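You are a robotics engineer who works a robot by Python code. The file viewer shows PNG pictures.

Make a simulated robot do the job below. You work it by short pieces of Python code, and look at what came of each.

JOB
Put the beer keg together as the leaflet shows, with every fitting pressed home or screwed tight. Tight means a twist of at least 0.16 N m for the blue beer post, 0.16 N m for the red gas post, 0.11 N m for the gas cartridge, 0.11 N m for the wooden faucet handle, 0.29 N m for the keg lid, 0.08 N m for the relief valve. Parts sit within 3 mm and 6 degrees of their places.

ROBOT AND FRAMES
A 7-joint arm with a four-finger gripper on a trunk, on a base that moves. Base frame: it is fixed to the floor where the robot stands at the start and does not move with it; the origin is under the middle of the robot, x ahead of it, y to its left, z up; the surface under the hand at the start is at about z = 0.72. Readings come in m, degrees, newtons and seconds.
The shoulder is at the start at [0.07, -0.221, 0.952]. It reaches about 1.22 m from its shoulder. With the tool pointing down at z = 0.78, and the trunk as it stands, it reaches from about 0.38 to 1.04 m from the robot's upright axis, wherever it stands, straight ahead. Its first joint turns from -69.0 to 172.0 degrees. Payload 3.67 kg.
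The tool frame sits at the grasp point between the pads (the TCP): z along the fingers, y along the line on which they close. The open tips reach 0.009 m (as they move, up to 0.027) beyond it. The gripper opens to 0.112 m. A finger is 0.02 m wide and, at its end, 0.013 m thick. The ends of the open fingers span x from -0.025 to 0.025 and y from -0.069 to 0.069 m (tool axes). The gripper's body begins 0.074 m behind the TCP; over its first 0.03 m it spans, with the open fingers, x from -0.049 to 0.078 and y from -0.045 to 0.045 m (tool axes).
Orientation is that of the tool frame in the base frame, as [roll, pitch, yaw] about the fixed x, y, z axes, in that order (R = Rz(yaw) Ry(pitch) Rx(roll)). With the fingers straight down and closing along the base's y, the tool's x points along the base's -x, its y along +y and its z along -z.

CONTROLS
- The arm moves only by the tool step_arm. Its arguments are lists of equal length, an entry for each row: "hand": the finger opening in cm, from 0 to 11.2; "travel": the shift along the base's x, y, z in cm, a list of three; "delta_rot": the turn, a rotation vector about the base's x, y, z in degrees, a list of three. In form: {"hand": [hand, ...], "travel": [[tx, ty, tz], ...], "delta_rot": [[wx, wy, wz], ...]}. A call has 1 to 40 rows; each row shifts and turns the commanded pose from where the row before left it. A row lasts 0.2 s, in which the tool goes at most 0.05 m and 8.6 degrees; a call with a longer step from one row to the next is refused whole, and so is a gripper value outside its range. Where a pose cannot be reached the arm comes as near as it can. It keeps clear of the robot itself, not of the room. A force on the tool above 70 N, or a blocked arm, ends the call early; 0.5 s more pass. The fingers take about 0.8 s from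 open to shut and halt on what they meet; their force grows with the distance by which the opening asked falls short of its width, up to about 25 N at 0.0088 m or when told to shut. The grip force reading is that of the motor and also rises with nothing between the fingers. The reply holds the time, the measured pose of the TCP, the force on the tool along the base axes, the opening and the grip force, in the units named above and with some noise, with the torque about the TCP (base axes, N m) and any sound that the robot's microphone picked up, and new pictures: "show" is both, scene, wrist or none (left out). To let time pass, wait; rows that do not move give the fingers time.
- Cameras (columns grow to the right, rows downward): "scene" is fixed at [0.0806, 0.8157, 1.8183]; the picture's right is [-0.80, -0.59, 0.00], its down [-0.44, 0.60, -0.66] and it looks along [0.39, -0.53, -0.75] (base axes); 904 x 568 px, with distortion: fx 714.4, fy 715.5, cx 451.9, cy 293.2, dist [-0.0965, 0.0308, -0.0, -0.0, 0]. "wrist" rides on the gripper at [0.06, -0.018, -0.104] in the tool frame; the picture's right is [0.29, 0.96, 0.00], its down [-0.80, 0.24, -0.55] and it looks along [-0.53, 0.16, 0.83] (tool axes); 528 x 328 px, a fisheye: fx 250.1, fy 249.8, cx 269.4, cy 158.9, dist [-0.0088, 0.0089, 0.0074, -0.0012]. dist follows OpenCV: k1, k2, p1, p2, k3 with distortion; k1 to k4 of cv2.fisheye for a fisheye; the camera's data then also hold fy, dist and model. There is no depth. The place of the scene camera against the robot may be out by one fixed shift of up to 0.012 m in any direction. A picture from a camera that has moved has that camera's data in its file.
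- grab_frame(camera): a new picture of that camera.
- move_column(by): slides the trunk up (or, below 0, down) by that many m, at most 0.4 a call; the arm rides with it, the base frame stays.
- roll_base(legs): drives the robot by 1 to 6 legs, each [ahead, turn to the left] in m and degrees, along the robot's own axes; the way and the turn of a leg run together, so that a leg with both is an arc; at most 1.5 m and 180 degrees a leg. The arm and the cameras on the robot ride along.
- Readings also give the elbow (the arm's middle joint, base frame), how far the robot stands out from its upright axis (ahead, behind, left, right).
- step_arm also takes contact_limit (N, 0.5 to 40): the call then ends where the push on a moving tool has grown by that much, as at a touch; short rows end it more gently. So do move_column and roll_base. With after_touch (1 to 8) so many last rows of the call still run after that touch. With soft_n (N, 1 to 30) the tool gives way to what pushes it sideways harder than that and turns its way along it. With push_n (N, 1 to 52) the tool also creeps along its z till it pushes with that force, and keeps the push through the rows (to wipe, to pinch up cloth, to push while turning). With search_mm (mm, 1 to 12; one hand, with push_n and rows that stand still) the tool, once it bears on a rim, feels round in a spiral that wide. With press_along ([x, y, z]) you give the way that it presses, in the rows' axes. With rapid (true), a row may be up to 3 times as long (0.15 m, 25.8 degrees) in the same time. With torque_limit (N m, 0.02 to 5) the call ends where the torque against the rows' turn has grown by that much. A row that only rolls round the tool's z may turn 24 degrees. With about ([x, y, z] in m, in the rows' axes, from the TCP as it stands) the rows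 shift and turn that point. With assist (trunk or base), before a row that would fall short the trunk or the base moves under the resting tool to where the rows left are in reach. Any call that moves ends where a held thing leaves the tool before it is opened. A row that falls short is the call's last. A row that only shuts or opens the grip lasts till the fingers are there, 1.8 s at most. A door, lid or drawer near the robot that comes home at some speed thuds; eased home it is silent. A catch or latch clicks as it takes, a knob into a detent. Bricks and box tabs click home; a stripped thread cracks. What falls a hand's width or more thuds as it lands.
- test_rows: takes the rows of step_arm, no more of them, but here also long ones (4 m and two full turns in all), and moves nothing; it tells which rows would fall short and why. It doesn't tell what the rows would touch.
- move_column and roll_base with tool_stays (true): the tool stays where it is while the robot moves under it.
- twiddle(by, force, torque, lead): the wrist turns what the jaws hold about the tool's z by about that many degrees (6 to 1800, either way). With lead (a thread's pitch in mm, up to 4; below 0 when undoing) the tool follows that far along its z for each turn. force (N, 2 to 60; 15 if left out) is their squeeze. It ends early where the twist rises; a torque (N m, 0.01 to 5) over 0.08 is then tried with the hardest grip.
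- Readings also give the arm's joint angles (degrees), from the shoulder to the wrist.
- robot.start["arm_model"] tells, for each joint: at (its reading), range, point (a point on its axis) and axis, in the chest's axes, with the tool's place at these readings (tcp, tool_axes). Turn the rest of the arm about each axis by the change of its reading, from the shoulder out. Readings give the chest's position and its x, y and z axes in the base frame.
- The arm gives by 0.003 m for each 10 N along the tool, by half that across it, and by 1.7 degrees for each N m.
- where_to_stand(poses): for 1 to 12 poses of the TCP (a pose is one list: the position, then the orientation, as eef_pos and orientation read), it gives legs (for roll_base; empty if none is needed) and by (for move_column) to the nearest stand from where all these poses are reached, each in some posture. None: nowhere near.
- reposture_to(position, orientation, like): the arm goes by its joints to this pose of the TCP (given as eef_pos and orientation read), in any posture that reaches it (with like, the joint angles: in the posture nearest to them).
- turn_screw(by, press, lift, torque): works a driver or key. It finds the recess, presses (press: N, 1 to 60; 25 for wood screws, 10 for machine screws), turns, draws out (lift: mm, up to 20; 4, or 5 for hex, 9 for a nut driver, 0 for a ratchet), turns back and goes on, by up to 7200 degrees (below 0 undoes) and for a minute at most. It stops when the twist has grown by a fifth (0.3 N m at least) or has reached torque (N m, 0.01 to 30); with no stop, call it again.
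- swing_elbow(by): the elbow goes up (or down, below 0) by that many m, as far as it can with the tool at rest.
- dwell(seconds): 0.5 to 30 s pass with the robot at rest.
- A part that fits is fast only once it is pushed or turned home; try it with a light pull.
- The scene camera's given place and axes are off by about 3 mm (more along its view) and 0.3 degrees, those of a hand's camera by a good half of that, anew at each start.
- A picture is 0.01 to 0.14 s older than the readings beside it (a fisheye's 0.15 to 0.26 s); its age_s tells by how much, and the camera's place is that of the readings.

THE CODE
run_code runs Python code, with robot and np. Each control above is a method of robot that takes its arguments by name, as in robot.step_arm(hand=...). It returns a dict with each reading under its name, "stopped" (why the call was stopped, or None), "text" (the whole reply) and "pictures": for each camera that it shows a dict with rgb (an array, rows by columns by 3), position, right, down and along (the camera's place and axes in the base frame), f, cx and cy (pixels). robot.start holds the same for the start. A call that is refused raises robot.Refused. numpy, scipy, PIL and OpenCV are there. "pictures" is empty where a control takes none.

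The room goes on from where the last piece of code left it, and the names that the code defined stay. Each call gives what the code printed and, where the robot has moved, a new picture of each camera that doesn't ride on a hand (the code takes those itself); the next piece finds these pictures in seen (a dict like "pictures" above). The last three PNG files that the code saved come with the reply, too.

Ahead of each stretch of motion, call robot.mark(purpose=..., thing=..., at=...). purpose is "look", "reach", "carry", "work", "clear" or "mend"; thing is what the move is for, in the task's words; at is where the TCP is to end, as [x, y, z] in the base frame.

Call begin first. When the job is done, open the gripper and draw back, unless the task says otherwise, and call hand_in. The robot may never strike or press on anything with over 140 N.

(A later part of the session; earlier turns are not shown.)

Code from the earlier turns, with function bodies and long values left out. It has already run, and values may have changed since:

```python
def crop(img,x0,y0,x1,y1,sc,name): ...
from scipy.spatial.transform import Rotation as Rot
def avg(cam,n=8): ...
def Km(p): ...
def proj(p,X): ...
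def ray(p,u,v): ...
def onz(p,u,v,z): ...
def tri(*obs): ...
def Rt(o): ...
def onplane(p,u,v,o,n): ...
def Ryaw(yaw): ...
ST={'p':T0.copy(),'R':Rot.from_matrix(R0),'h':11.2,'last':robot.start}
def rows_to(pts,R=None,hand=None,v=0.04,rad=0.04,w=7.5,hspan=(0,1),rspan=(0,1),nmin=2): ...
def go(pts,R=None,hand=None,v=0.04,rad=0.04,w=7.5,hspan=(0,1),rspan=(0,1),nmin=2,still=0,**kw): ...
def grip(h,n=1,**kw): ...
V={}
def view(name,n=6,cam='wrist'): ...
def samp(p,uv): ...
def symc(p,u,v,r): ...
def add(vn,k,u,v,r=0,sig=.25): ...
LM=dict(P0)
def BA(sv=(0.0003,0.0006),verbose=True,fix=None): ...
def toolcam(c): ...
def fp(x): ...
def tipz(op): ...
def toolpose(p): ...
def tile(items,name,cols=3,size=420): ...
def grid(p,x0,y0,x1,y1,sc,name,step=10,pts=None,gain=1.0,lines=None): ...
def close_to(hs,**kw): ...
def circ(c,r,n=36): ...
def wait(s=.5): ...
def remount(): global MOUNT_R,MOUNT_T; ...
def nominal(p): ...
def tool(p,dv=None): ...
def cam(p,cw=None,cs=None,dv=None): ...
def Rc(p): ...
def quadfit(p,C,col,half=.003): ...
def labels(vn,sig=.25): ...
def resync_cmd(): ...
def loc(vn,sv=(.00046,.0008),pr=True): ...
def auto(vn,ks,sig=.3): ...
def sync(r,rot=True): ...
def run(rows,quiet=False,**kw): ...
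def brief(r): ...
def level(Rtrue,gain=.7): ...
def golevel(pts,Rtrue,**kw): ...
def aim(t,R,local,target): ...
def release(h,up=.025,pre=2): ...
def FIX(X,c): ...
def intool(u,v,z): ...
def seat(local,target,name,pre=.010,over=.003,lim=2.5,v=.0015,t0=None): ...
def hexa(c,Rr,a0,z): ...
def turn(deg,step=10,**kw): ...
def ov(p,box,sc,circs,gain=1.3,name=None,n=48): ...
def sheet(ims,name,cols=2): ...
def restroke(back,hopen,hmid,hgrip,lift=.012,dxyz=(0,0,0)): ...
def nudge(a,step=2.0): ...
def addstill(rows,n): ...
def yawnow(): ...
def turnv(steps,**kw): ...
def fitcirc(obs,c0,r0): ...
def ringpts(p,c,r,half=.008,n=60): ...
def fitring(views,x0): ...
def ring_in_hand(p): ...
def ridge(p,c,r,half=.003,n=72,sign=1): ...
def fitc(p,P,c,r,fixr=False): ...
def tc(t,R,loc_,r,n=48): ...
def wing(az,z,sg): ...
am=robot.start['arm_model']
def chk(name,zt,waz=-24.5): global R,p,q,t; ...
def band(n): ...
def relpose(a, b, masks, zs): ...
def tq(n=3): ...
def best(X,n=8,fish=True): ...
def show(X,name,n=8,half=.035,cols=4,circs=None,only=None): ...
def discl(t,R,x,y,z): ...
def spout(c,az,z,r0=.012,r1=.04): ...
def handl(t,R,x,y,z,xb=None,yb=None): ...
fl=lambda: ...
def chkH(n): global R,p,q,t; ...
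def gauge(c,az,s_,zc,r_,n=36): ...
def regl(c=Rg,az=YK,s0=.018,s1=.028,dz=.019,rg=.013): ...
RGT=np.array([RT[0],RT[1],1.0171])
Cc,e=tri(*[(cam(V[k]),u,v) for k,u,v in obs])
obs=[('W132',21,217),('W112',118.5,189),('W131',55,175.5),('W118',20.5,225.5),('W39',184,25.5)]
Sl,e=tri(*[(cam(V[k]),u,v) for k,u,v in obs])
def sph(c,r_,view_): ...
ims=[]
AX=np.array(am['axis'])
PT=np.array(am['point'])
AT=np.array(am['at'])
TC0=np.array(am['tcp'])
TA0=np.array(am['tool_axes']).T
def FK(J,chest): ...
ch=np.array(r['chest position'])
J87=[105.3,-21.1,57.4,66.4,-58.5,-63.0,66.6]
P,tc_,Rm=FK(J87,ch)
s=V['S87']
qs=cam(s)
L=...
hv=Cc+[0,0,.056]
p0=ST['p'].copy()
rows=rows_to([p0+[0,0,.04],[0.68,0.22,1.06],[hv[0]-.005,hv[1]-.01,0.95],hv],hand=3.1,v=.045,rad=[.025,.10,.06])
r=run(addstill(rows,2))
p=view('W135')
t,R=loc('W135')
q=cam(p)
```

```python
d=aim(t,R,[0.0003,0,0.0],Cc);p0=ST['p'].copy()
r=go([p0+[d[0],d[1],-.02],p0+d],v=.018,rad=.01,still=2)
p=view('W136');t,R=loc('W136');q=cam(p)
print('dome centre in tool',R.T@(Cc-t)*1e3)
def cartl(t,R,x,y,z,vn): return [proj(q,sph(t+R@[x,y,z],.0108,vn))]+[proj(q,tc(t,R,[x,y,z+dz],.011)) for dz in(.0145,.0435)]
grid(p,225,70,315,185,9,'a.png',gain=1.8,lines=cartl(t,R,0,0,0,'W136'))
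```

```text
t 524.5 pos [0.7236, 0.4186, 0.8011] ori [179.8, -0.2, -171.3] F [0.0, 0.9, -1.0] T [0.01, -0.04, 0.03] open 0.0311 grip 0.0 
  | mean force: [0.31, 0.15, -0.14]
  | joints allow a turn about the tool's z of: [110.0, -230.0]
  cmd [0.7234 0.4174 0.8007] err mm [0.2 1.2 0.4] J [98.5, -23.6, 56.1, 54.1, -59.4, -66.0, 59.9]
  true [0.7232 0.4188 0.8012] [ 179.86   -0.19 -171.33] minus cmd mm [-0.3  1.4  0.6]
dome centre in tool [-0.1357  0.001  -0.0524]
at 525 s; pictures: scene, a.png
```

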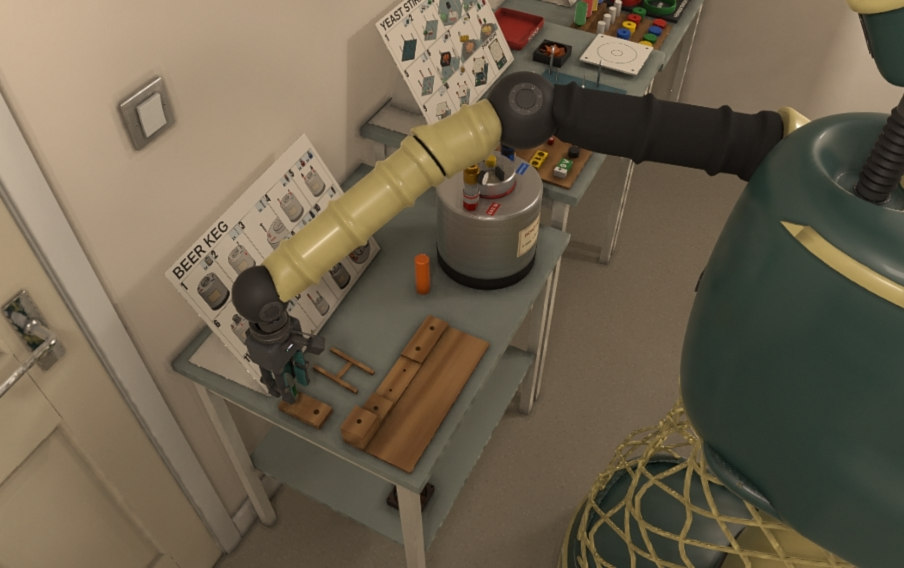

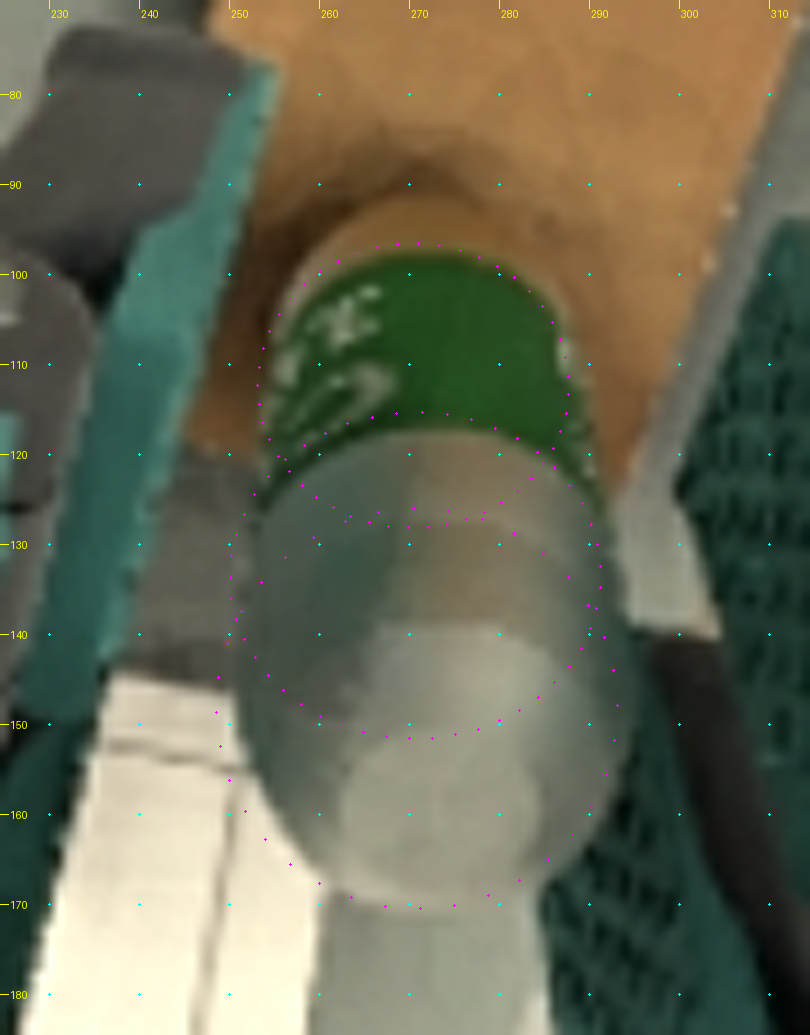

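```python
r=run(dict(hand=[2.4,1.1,1.1],travel=[[0,.07,0]]+[[0,0,0]]*2,delta_rot=[[0,0,0]]*3))
p=view('W137');t,R=loc('W137');q=cam(p)
i1=grid(p,225,70,315,185,7,None,gain=1.8,lines=cartl(t,R,0,0,0,'W137'))
assert 0.017<r['opening']<0.023
hv=RGT+[0,0,.079+.018]
robot.mark(purpose='carry',thing='gas cartridge',at=[float(RGT[0]),float(RGT[1]),1.088])
p0=ST['p'].copy()
rows=rows_to([p0+[0,0,.08],[0.685,0.28,1.08],hv+[0.005,.05,.035],hv+[0,0,.02],hv],R=[0,0,372-yawnow()],v=.042,rad=[.035,.10,.04,.014],w=8.3,rspan=(.1,.96))
print(len(rows['hand']),robot.test_rows(**rows)['text'][:300])
r=run(addstill(rows,2));print(r['elbow'])
p=view('W138');print(labels('W138'));t,R=loc('W138');q=cam(p)
print('regulator top in tool',R.T@(RGT-t)*1e3)
i2=grid(p,225,55,315,185,7,None,gain=1.8,lines=cartl(t,R,0,0,0,'W138')+[proj(q,c) for c in regl(RGT)[:3]])
sheet([i1,i2],'a.png')
s=view('S138',cam='scene');qs=cam(s);uv=proj(qs,RGT)[0]
grid(s,int(uv[0])-30,int(uv[1])-45,int(uv[0])+40,int(uv[1])+35,12,'b.png',gain=1.5,lines=[proj(qs,c) for c in regl(RGT)],pts=proj(qs,[t+R@[0,0,z] for z in(.056,.067,.079)]))
grid(p,150,0,450,220,4,'c.png',pts=proj(q,[LM[k] for k in('B0','B1','B2','B3','G0','G1','G2','G3')]))
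```

```text
t 525.7 pos [0.7234, 0.4198, 0.8023] ori [179.8, -0.2, -171.3] F [-0.3, 0.0, -0.6] T [0.01, -0.01, -0.02] open 0.0181 grip 17.3 
  | mean force: [-0.33, 0.13, 0.26]
  | joints allow a turn about the tool's z of: [110.0, -230.0]
  cmd [0.7234 0.4181 0.8007] err mm [-0.   1.7  1.6] J [98.4, -23.7, 56.1, 53.9, -59.3, -66.0, 59.7]
  true [0.7237 0.4194 0.802 ] [ 179.84   -0.23 -171.27] minus cmd mm [0.2 1.4 1.3]
29 every row is in reach
t 532.0 pos [0.6513, -0.0218, 1.1134] ori [179.9, 0.1, 12.0] F [-0.3, 0.3, -0.5] T [0.03, -0.03, -0.02] open 0.0181 grip 17.3 
  | mean force: [0.2, 0.07, -0.67]
  | joints allow a turn about the tool's z of: [350.0, -60.0]
  cmd [ 0.6506 -0.0231  1.1141] err mm [ 0.7  1.3 -0.7] J [110.1, 33.3, 87.0, 108.8, -71.4, -92.3, -116.6]
[0.4993, -0.4769, 1.3052]
2
loc W138 2 dv [ 0.76 -1.32  0.42] rms px 0.25
  true [ 0.6521 -0.0225  1.1143] [179.89   0.1   12.02] minus cmd mm [1.4 0.6 0.2]
regulator top in tool [-1.3248  0.1406 97.2175]
at 532 s; pictures: scene, a.png, b.png, c.png
```

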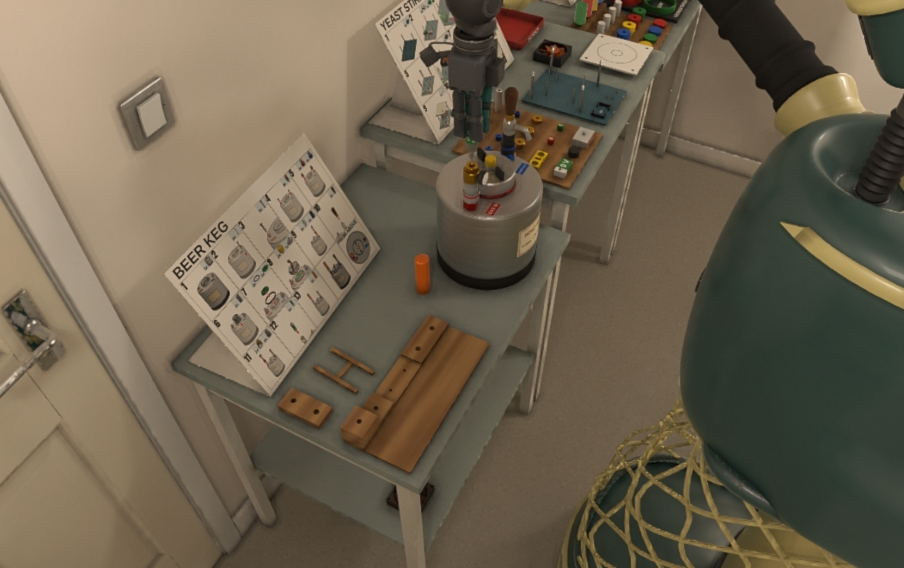

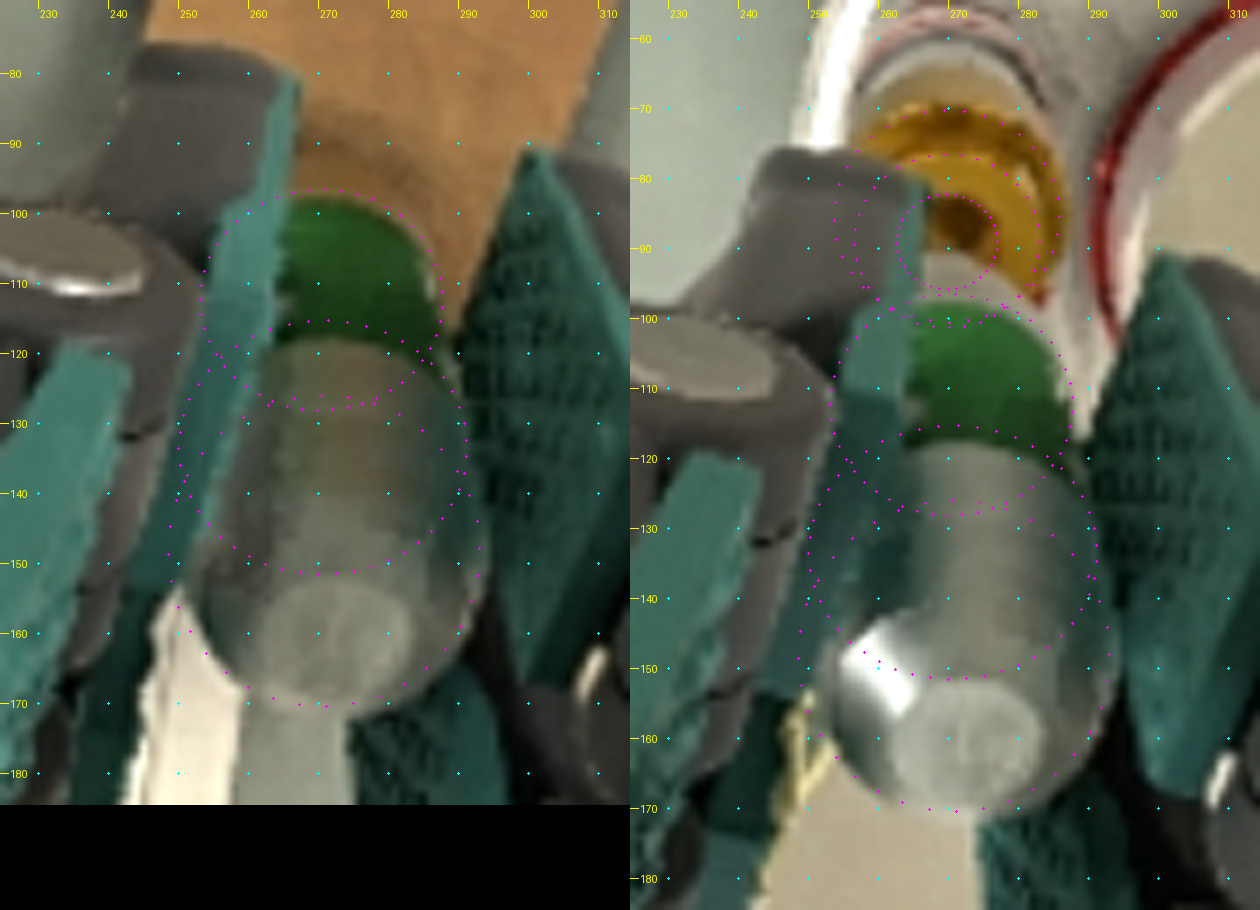

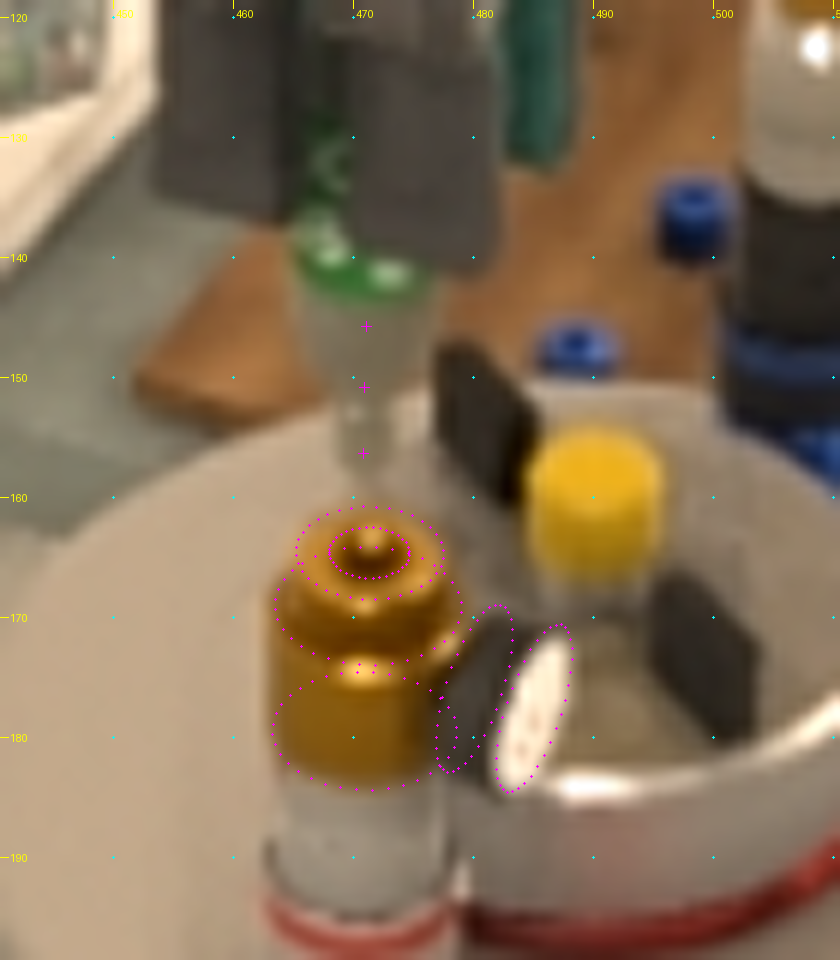

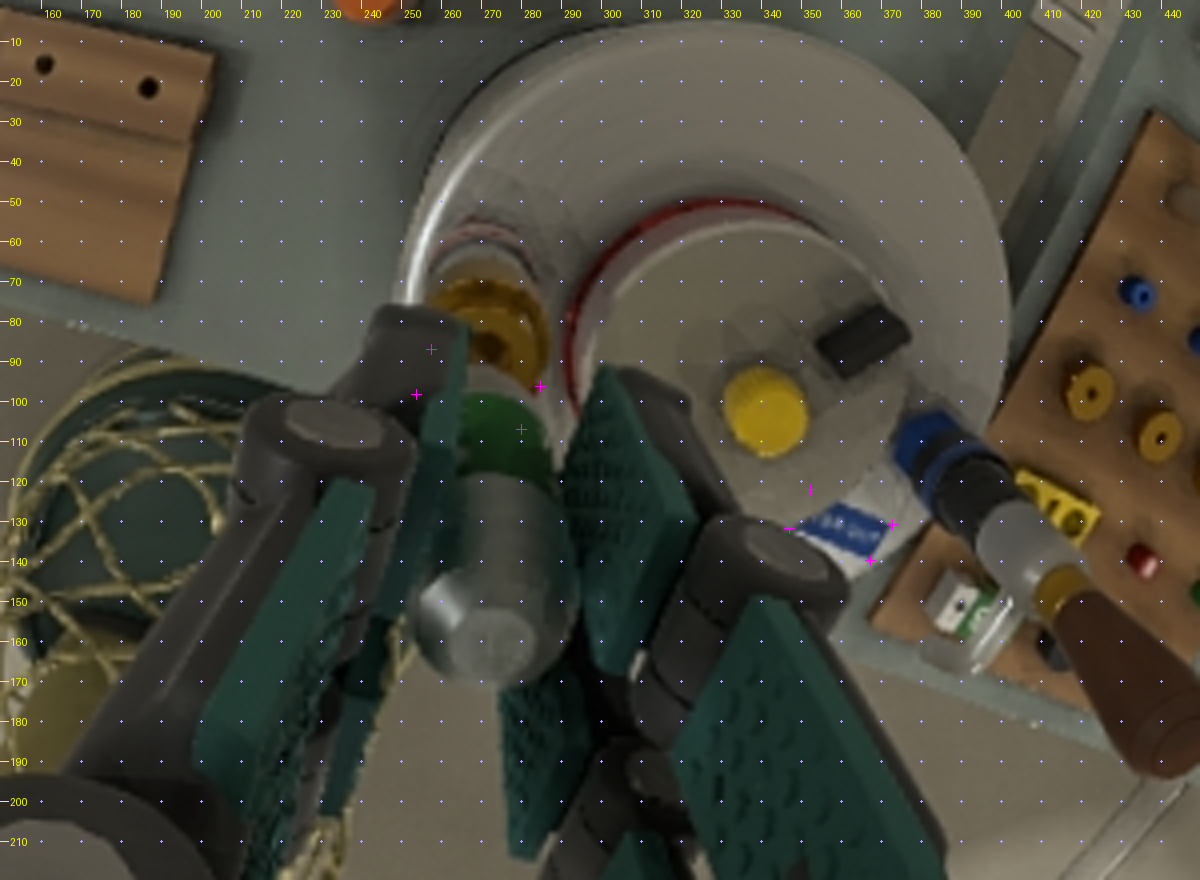

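```python
locC=np.array([0,0.0001,.083])
d=aim(t,R,locC,RGT+[0.0001,-.0002,.004]);r=go(ST['p']+d,v=.006,still=2)
p=view('W139');print(labels('W139'));t,R=loc('W139');q=cam(p)
print('regulator top in tool',R.T@(RGT-t)*1e3)
i0=grid(p,245,55,300,115,14,None,gain=1.8)
i1=grid(p,245,55,300,115,14,None,gain=1.8,lines=[proj(q,c) for c in regl(RGT)[:2]]+[proj(q,circ(RGT-[0,0,.01],.0148))]+[proj(q,tc(t,R,[0,0,.055],.0108))])
sheet([i0,i1],'a.png')
s=view('S139',cam='scene');qs=cam(s);uv=proj(qs,RGT)[0]
grid(s,int(uv[0])-15,int(uv[1])-25,int(uv[0])+20,int(uv[1])+15,20,'b.png',gain=1.5,lines=[proj(qs,c) for c in regl(RGT)[:2]],pts=proj(qs,[t+R@[0,0,z] for z in(.067,.083)]))
```

```text
t 532.9 pos [0.6509, -0.022, 1.1037] ori [180.0, 0.2, 12.0] F [-0.5, 0.4, -0.2] T [0.01, 0.0, 0.02] open 0.0181 grip 17.0 
  | mean force: [0.28, -0.29, -0.23]
  | joints allow a turn about the tool's z of: [350.0, -60.0]
  cmd [ 0.6494 -0.0237  1.1039] err mm [ 1.5  1.7 -0.2] J [109.1, 33.5, 87.0, 109.6, -72.3, -92.0, -116.1]
2
loc W139 2 dv [-0.22 -0.33  0.28] rms px 0.1
  true [ 0.6509 -0.0231  1.1042] [179.95   0.23  11.99] minus cmd mm [1.5 0.6 0.4]
regulator top in tool [ 0.0683 -0.1357 87.1364]
at 533 s; pictures: scene, a.png, b.png
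```

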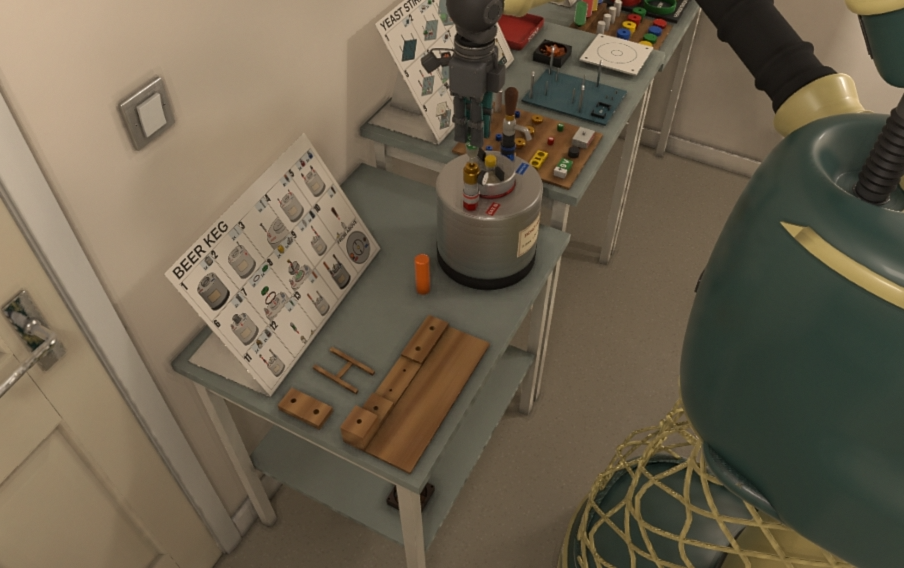

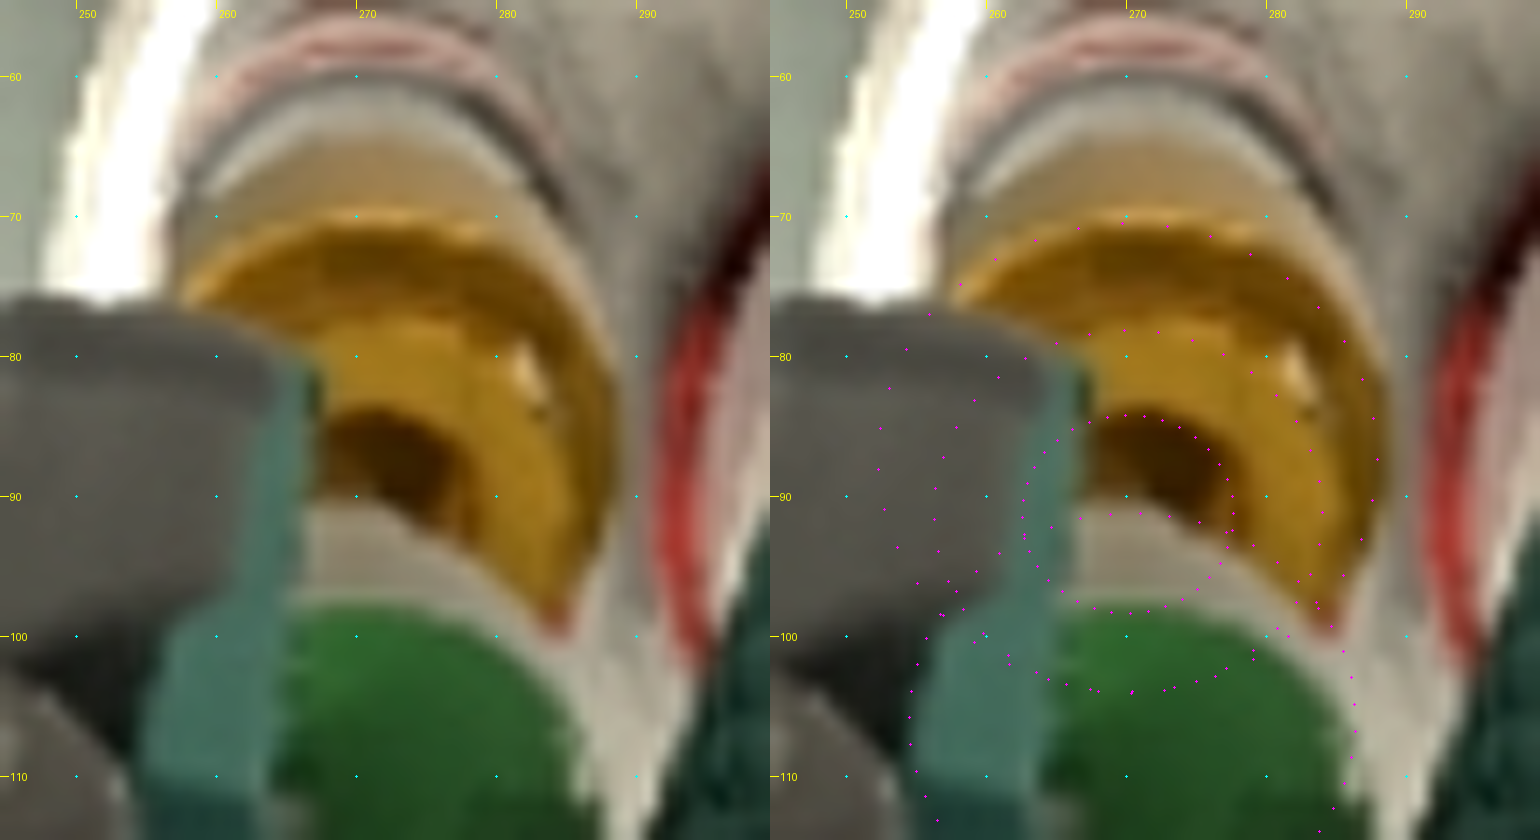

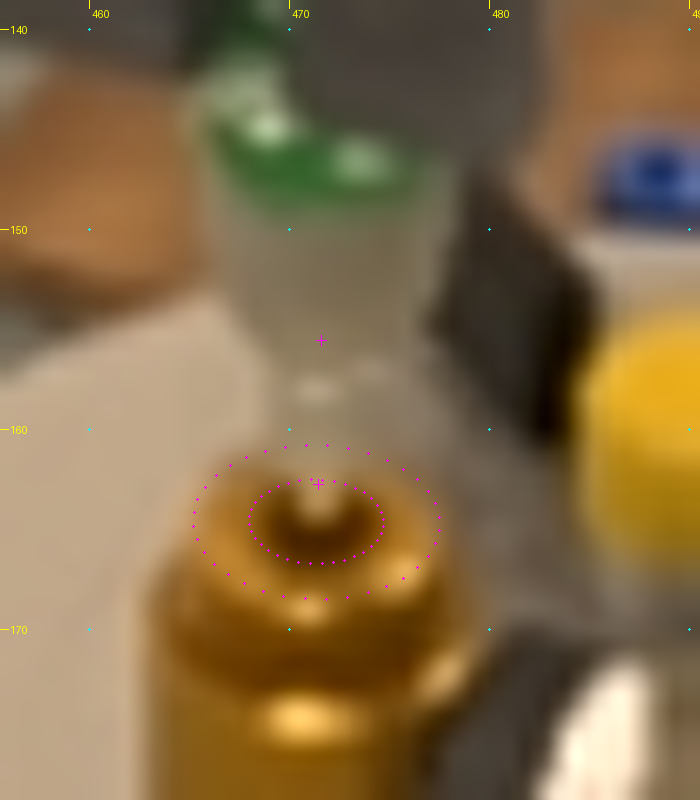

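```python
dl=R@np.array([0.0001,.0009,0]);p0=ST['p']+[dl[0],dl[1],0]
r=go([p0+[0,0,-.001],p0+[0,0,-.021]],v=.002,rad=.0005,contact_limit=3)
p=view('W140');print(labels('W140'));t,R=loc('W140');q=cam(p)
print('regulator top in tool',R.T@(RGT-t)*1e3)
i1=grid(p,245,55,300,115,12,None,gain=1.8,lines=[proj(q,c) for c in regl(RGT)[:2]]+[proj(q,circ(RGT-[0,0,.01],.0148))]+[proj(q,tc(t,R,[0,0,.055],.0108))])
s=view('S140',cam='scene');qs=cam(s);uv=proj(qs,RGT)[0]
i2=grid(s,int(uv[0])-15,int(uv[1])-25,int(uv[0])+20,int(uv[1])+15,18,None,gain=1.5,lines=[proj(qs,c) for c in regl(RGT)[:2]],pts=proj(qs,[t+R@[0,0,z] for z in(.067,.083)]))
sheet([i1,i2],'a.png')
```

```text
t 535.9 pos [0.6496, -0.0238, 1.088] ori [179.8, 0.1, 12.0] F [-0.5, -1.0, 1.0] T [-0.08, -0.04, 0.01] open 0.0181 grip 17.0 STOP
  | joints allow a turn about the tool's z of: [350.0, -60.0]
  | stopped in row 12: the force on the tool changed by as much as was asked; the commanded pose now lies on the row's line, as far along as the tool got
  cmd [ 0.6497 -0.0246  1.088 ] err mm [-0.1  0.8 -0. ] J [108.6, 33.6, 85.9, 110.1, -73.3, -90.8, -116.0]
2
loc W140 2 dv [ 0.62 -0.11 -0.07] rms px 0.16
  true [ 0.6512 -0.0239  1.0879] [179.8    0.04  12.02] minus cmd mm [ 1.5  0.7 -0.1]
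regulator top in tool [-0.3829 -1.1008 70.8425]
at 536 s; pictures: scene, a.png
```

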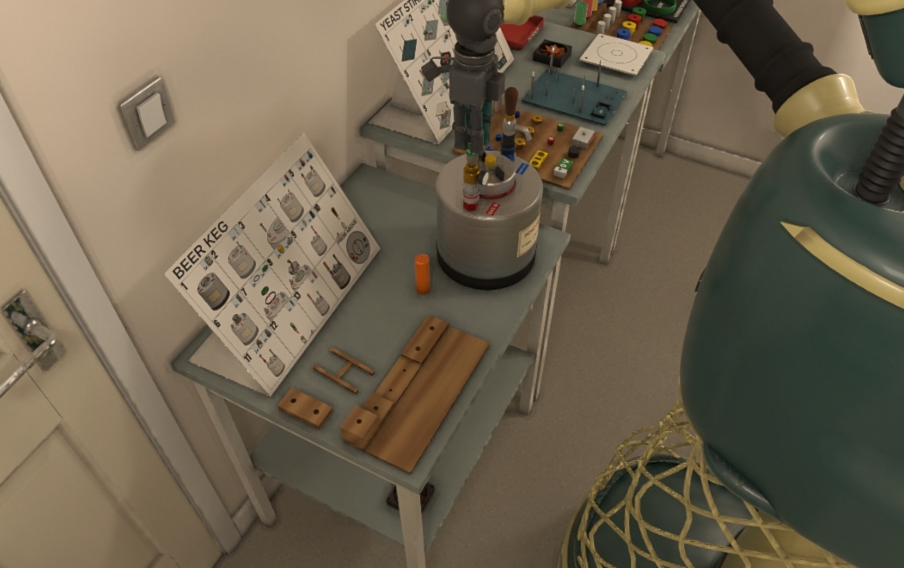

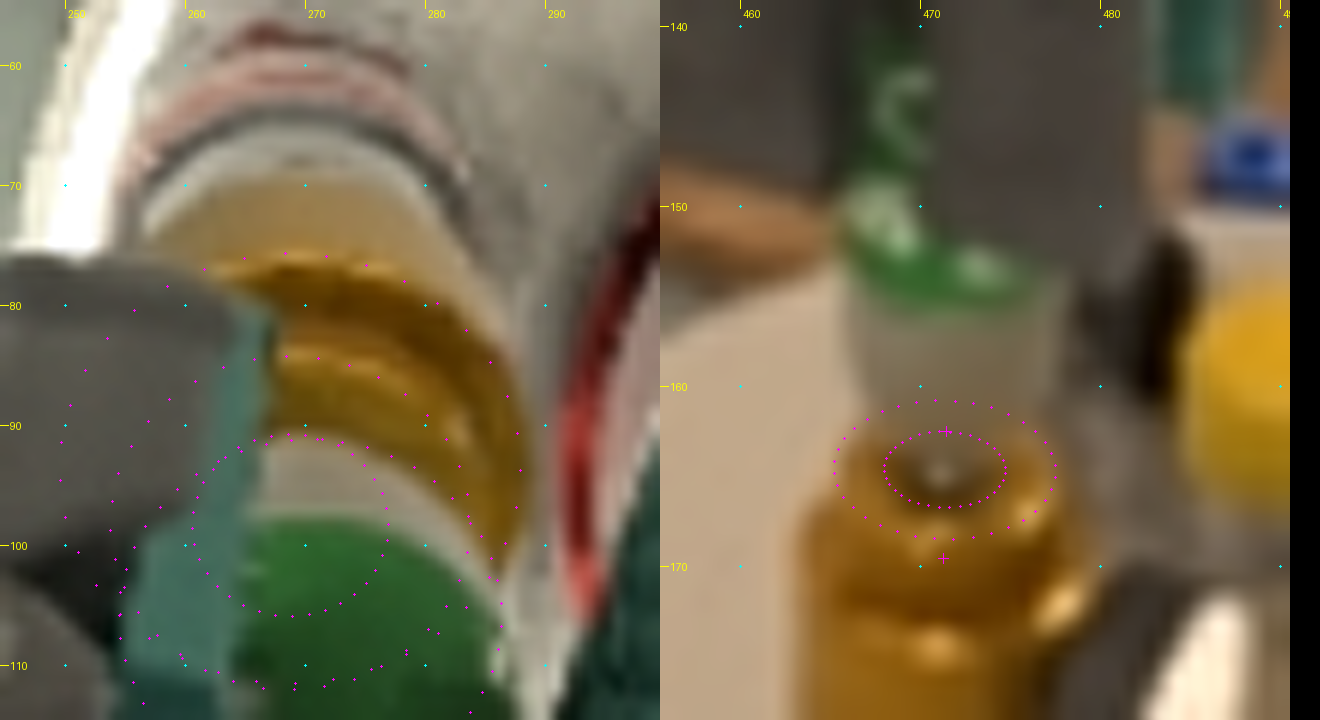

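```python
robot.mark(purpose='work',thing='gas cartridge',at=[float(RGT[0]),float(RGT[1]),1.084])
z0=ST['last']['eef_pos'][2];y0=yawnow()
steps=[6,14]+[22]*12+[12,5]
r=run(dict(hand=[ST['h']]*len(steps),travel=[[0,.04,0]]+[[0,0,0]]*(len(steps)-1),delta_rot=[[0,0,-float(x)] for x in steps]),push_n=2,torque_limit=.08)
CT=(y0-yawnow())%360
print('dz',r['eef_pos'][2]-z0,'total',CT,r['elbow'])
def chkC(n):
    global p,q,t,R
    p=view(n);print(labels(n));t,R=loc(n);q=cam(p)
    print('regulator top in tool',R.T@(RGT-t)*1e3)
    i1=grid(p,170,10,370,200,4,None,gain=1.4,lines=[proj(q,c) for c in regl(RGT)[2:]])
    s=view('S'+n[1:],n=3,cam='scene');qs=cam(s);uv=proj(qs,RGT)[0]
    i2=grid(s,int(uv[0])-30,int(uv[1])-35,int(uv[0])+40,int(uv[1])+45,10,None,gain=1.4,lines=[proj(qs,c) for c in regl(RGT)[4:]])
    sheet([i1,i2],'a.png')
chkC('W141')
```

```text
t 540.5 pos [0.6507, -0.0223, 1.0878] ori [-179.9, -0.1, 71.2] F [0.7, 0.1, 0.3] T [0.08, -0.09, -0.01] open 0.0181 grip 17.2 
  | joints allow a turn about the tool's z of: [50.0, -360.0]
  cmd [ 0.6497 -0.0242  1.0878] err mm [1.  1.9 0. ] J [152.3, 5.4, 28.1, 110.2, -22.5, -49.2, 147.2]
dz -0.00019999999999997797 total 301.0 [0.3405, -0.2544, 1.5973]
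0
  true [ 0.6513 -0.0222  1.0871] [-179.91   -0.14   71.17] minus cmd mm [ 1.5  2.  -0.7]
regulator top in tool [-1.2641 -0.1613 69.972 ]
at 541 s; pictures: scene, a.png
```

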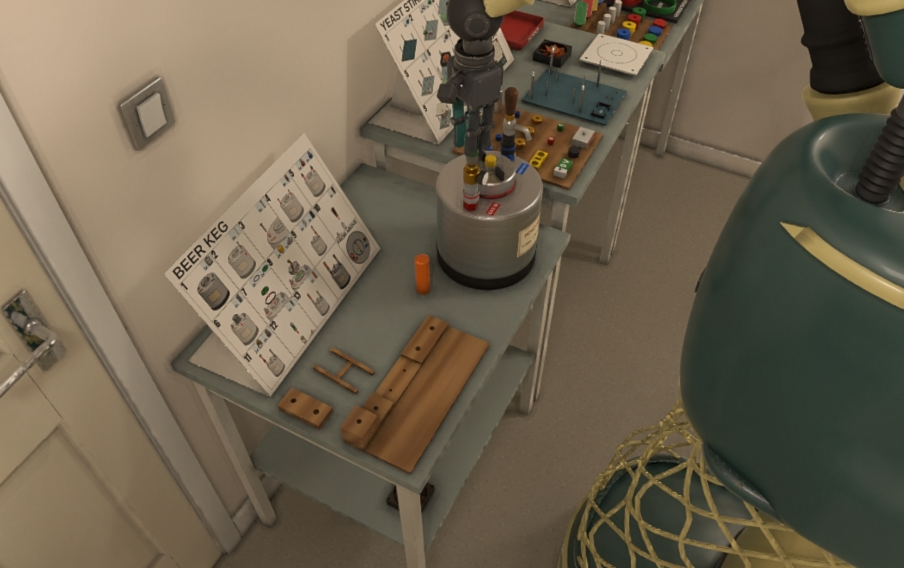

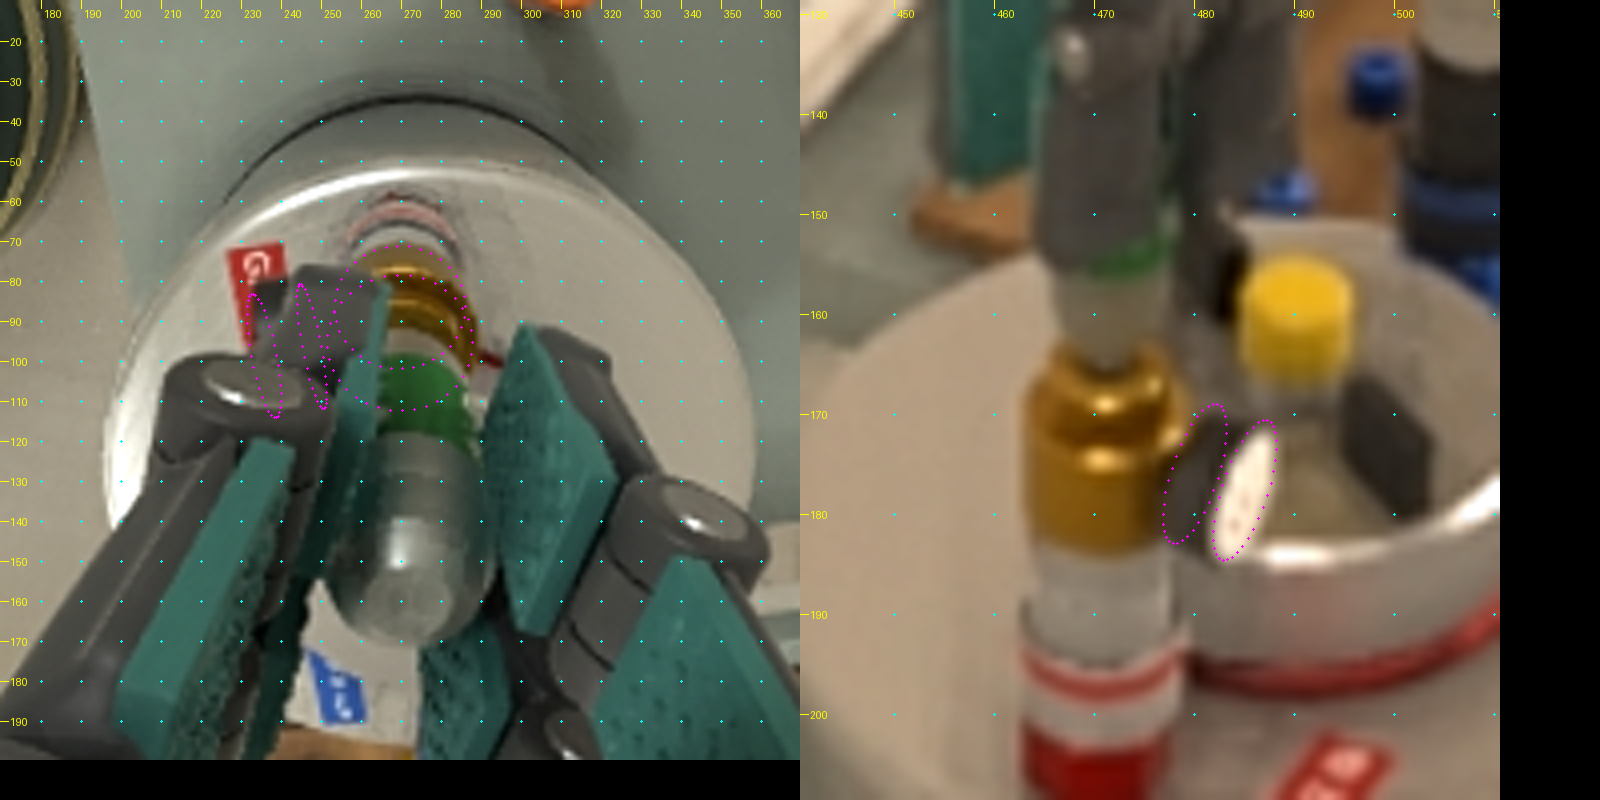

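```python
r=restroke(301,2.8,3.0,1.1,lift=0,dxyz=(0,0,.0005))
z0=ST['last']['eef_pos'][2];y0=yawnow()
r=turnv([6,14]+[22]*8+[15]*6+[10,5],push_n=2,torque_limit=.07)
CT+=(y0-yawnow())%360
print('dz',r['eef_pos'][2]-z0,'total',CT,r['elbow'])
chkC('W142')
```

```text
t 545.6 pos [0.6511, -0.0243, 1.087] ori [-180.0, 0.1, 11.9] F [-0.9, 0.8, 0.4] T [-0.02, 0.01, 0.05] open 0.0193 grip 20.3 
  | mean force: [0.07, 0.33, -0.14]
  | joints allow a turn about the tool's z of: [350.0, -50.0]
  cmd [ 0.6497 -0.0242  1.0883] err mm [ 1.4 -0.1 -1.3] J [116.5, 32.8, 76.2, 110.3, -68.7, -83.7, -118.4]
t 550.2 pos [0.6492, -0.024, 1.0855] ori [179.9, -0.4, 70.7] F [-0.3, -1.4, 2.9] T [-0.02, 0.01, 0.03] open 0.0193 grip 19.9 
  | joints allow a turn about the tool's z of: [30.0, -350.0]
  cmd [ 0.6497 -0.0242  1.0855] err mm [-0.5  0.2  0. ] J [157.4, -6.9, 17.8, 110.5, -0.7, -45.7, 128.8]
dz -0.0015000000000000568 total 602.0 [0.2998, -0.1487, 1.6163]
0
  true [ 0.6503 -0.0233  1.0856] [179.9   -0.32  70.66] minus cmd mm [0.6 0.8 0.1]
regulator top in tool [-0.0838  0.1601 68.4712]
at 550 s; pictures: scene, a.png
```

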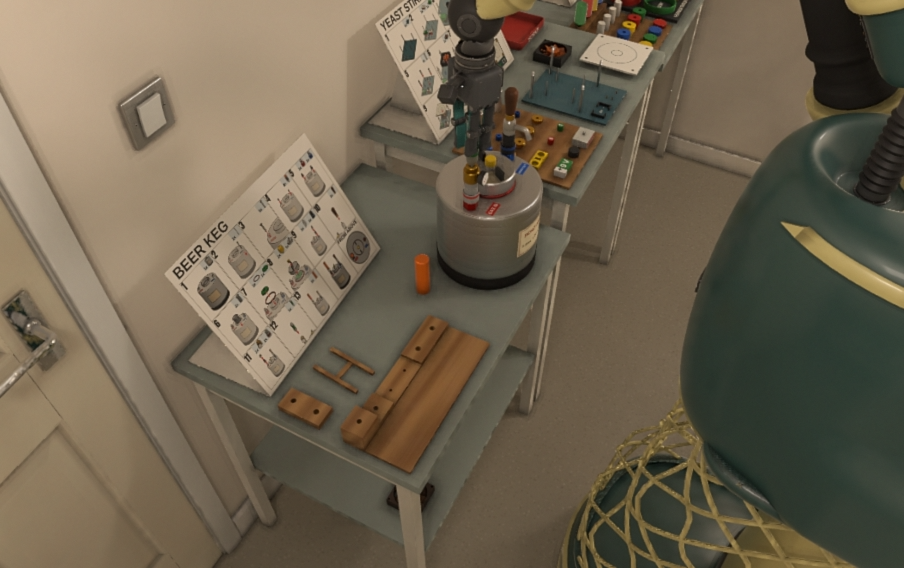

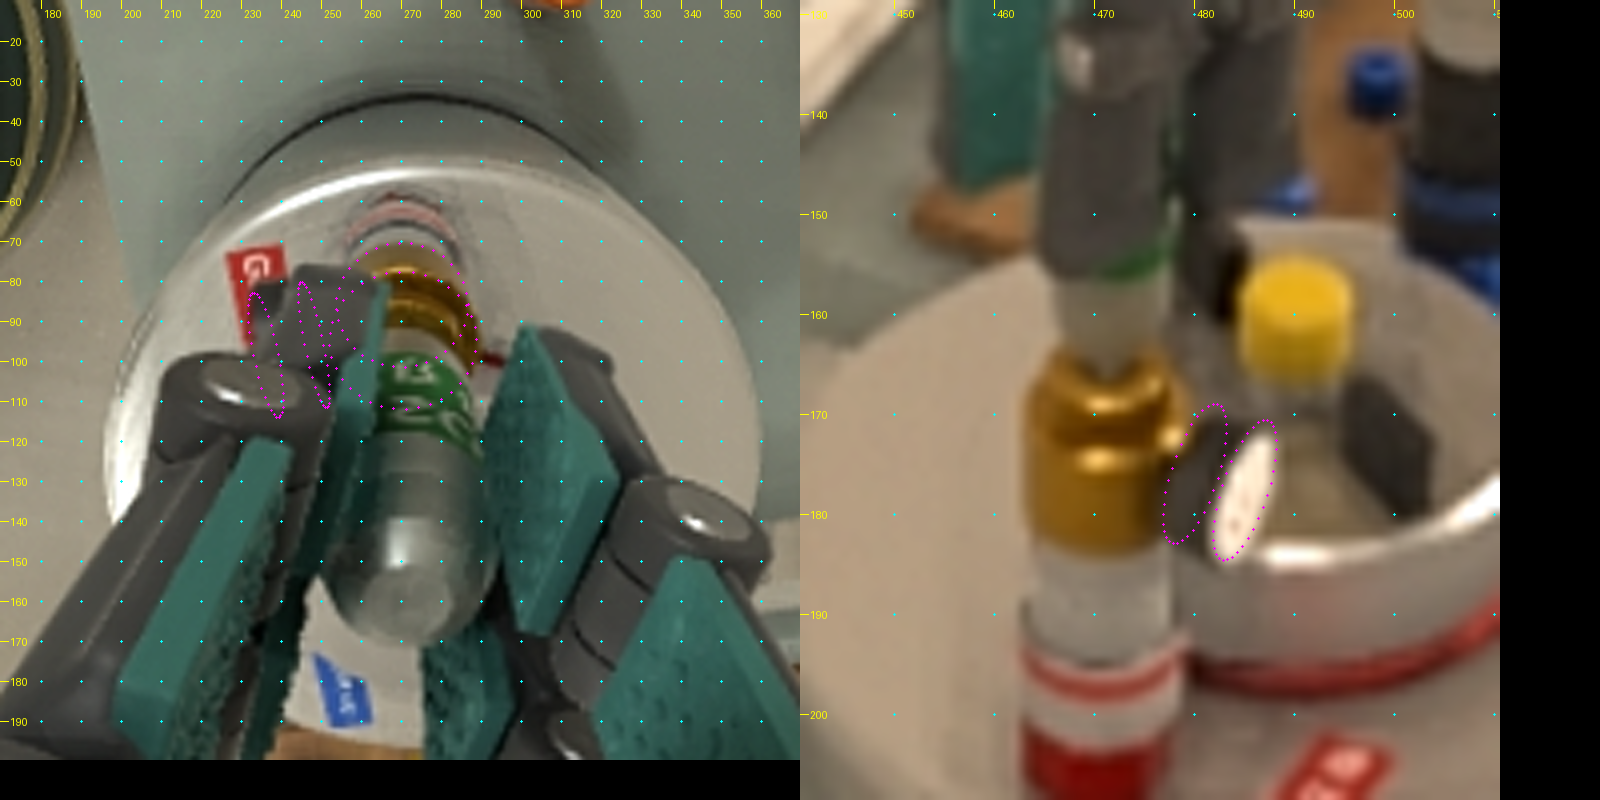

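```python
r=restroke(305,2.8,3.0,1.1,lift=0,dxyz=(0,0,.0005))
z0=ST['last']['eef_pos'][2];y0=yawnow()
r=turnv([6,14,16,16,14]+[9]*24+[6,4],push_n=2,torque_limit=.06)
CT+=(y0-yawnow())%360
print('dz',r['eef_pos'][2]-z0,'total',CT,r['elbow'])
chkC('W143')
```

```text
t 555.0 pos [0.6489, -0.0229, 1.0848] ori [-180.0, 0.0, 16.0] F [-0.1, 1.3, -0.2] T [0.03, 0.0, -0.01] open 0.0186 grip 18.9 
  | mean force: [-0.09, 0.08, -0.33]
  | joints allow a turn about the tool's z of: [350.0, -50.0]
  cmd [ 0.6497 -0.0242  1.086 ] err mm [-0.8  1.3 -1.2] J [121.6, 31.4, 69.8, 110.4, -65.7, -78.9, -124.1]
t 561.7 pos [0.6503, -0.0229, 1.0838] ori [-179.9, -0.2, 84.1] F [-1.7, -0.3, 2.8] T [0.03, 0.06, -0.01] open 0.0186 grip 17.5 
  | joints allow a turn about the tool's z of: [10.0, -340.0]
  cmd [ 0.6497 -0.0242  1.0838] err mm [0.6 1.3 0. ] J [158.8, -12.3, 13.7, 110.4, 8.8, -46.2, 107.2]
dz -0.0009999999999998899 total 894.0 [0.2885, -0.1029, 1.6105]
1
loc W143 1 dv [ 0.41 -0.81  0.1 ] rms px 0.26
  true [ 0.6504 -0.0235  1.0836] [-180.     -0.13   84.03] minus cmd mm [ 0.7  0.7 -0.2]
regulator top in tool [ 0.21    0.2291 66.5372]
at 562 s; pictures: scene, a.png
```

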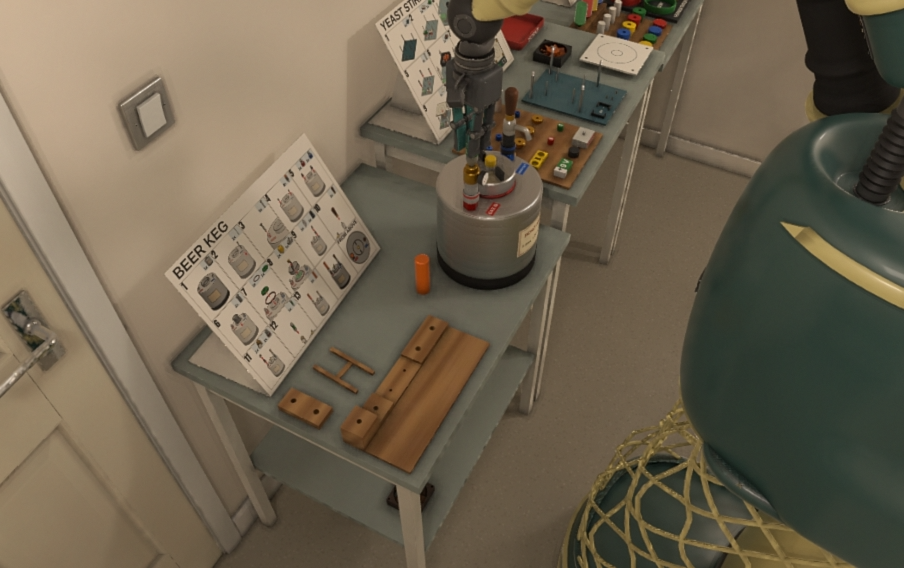

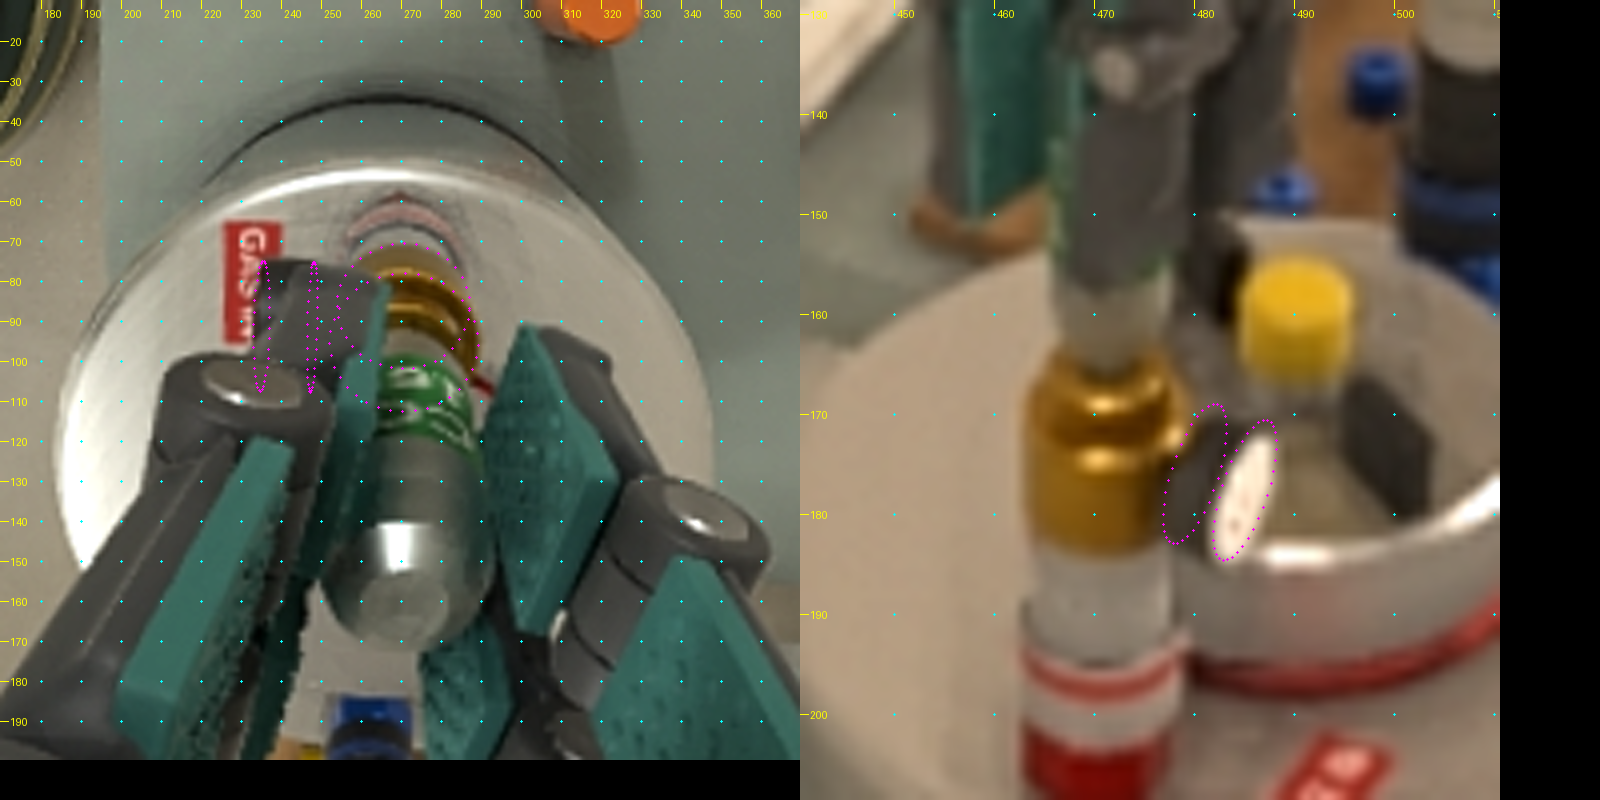

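```python
r=restroke(270,2.8,3.0,1.1,lift=0,dxyz=(0,0,.0005))
z0=ST['last']['eef_pos'][2];y0=yawnow()
r=turnv([6,12]+[14]*7+[7]*20+[4],push_n=2,torque_limit=.06)
CT+=(y0-yawnow())%360
print('dz',r['eef_pos'][2]-z0,'total',CT,r['elbow'])
chkC('W144')
```

```text
t 566.1 pos [0.65, -0.0232, 1.0834] ori [179.9, -0.2, -5.7] F [0.2, -0.1, -0.3] T [-0.01, 0.01, -0.03] open 0.0186 grip 18.6 
  | mean force: [-0.05, -0.13, 0.24]
  | joints allow a turn about the tool's z of: [290.0, -70.0]
  cmd [ 0.6497 -0.0242  1.0843] err mm [ 0.3  1.  -0.9] J [128.1, 28.7, 61.7, 110.5, -60.9, -73.0, -105.4]
t 570.1 pos [0.649, -0.022, 1.0826] ori [179.8, 0.1, -170.8] F [0.5, -0.2, -0.7] T [0.01, -0.01, -0.09] open 0.0186 grip 18.7 STOP
  | joints allow a turn about the tool's z of: [100.0, -240.0]
  | stopped in row 18: the torque grew by the amount asked; the commanded pose is now the measured one
  cmd [ 0.6497 -0.0242  1.0826] err mm [-0.7  2.2  0. ] J [151.7, 5.9, 28.7, 110.5, -24.0, -48.9, 30.6]
dz -0.0007999999999999119 total 1058.8 [0.3444, -0.257, 1.5955]
6
loc W144 6 dv [ 0.23 -0.6   0.37] rms px 0.14
  true [ 0.65   -0.0227  1.0832] [ 179.83    0.15 -170.78] minus cmd mm [0.3 1.5 0.6]
regulator top in tool [-0.4141 -0.7433 66.0761]
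at 570 s; pictures: scene, a.png
```

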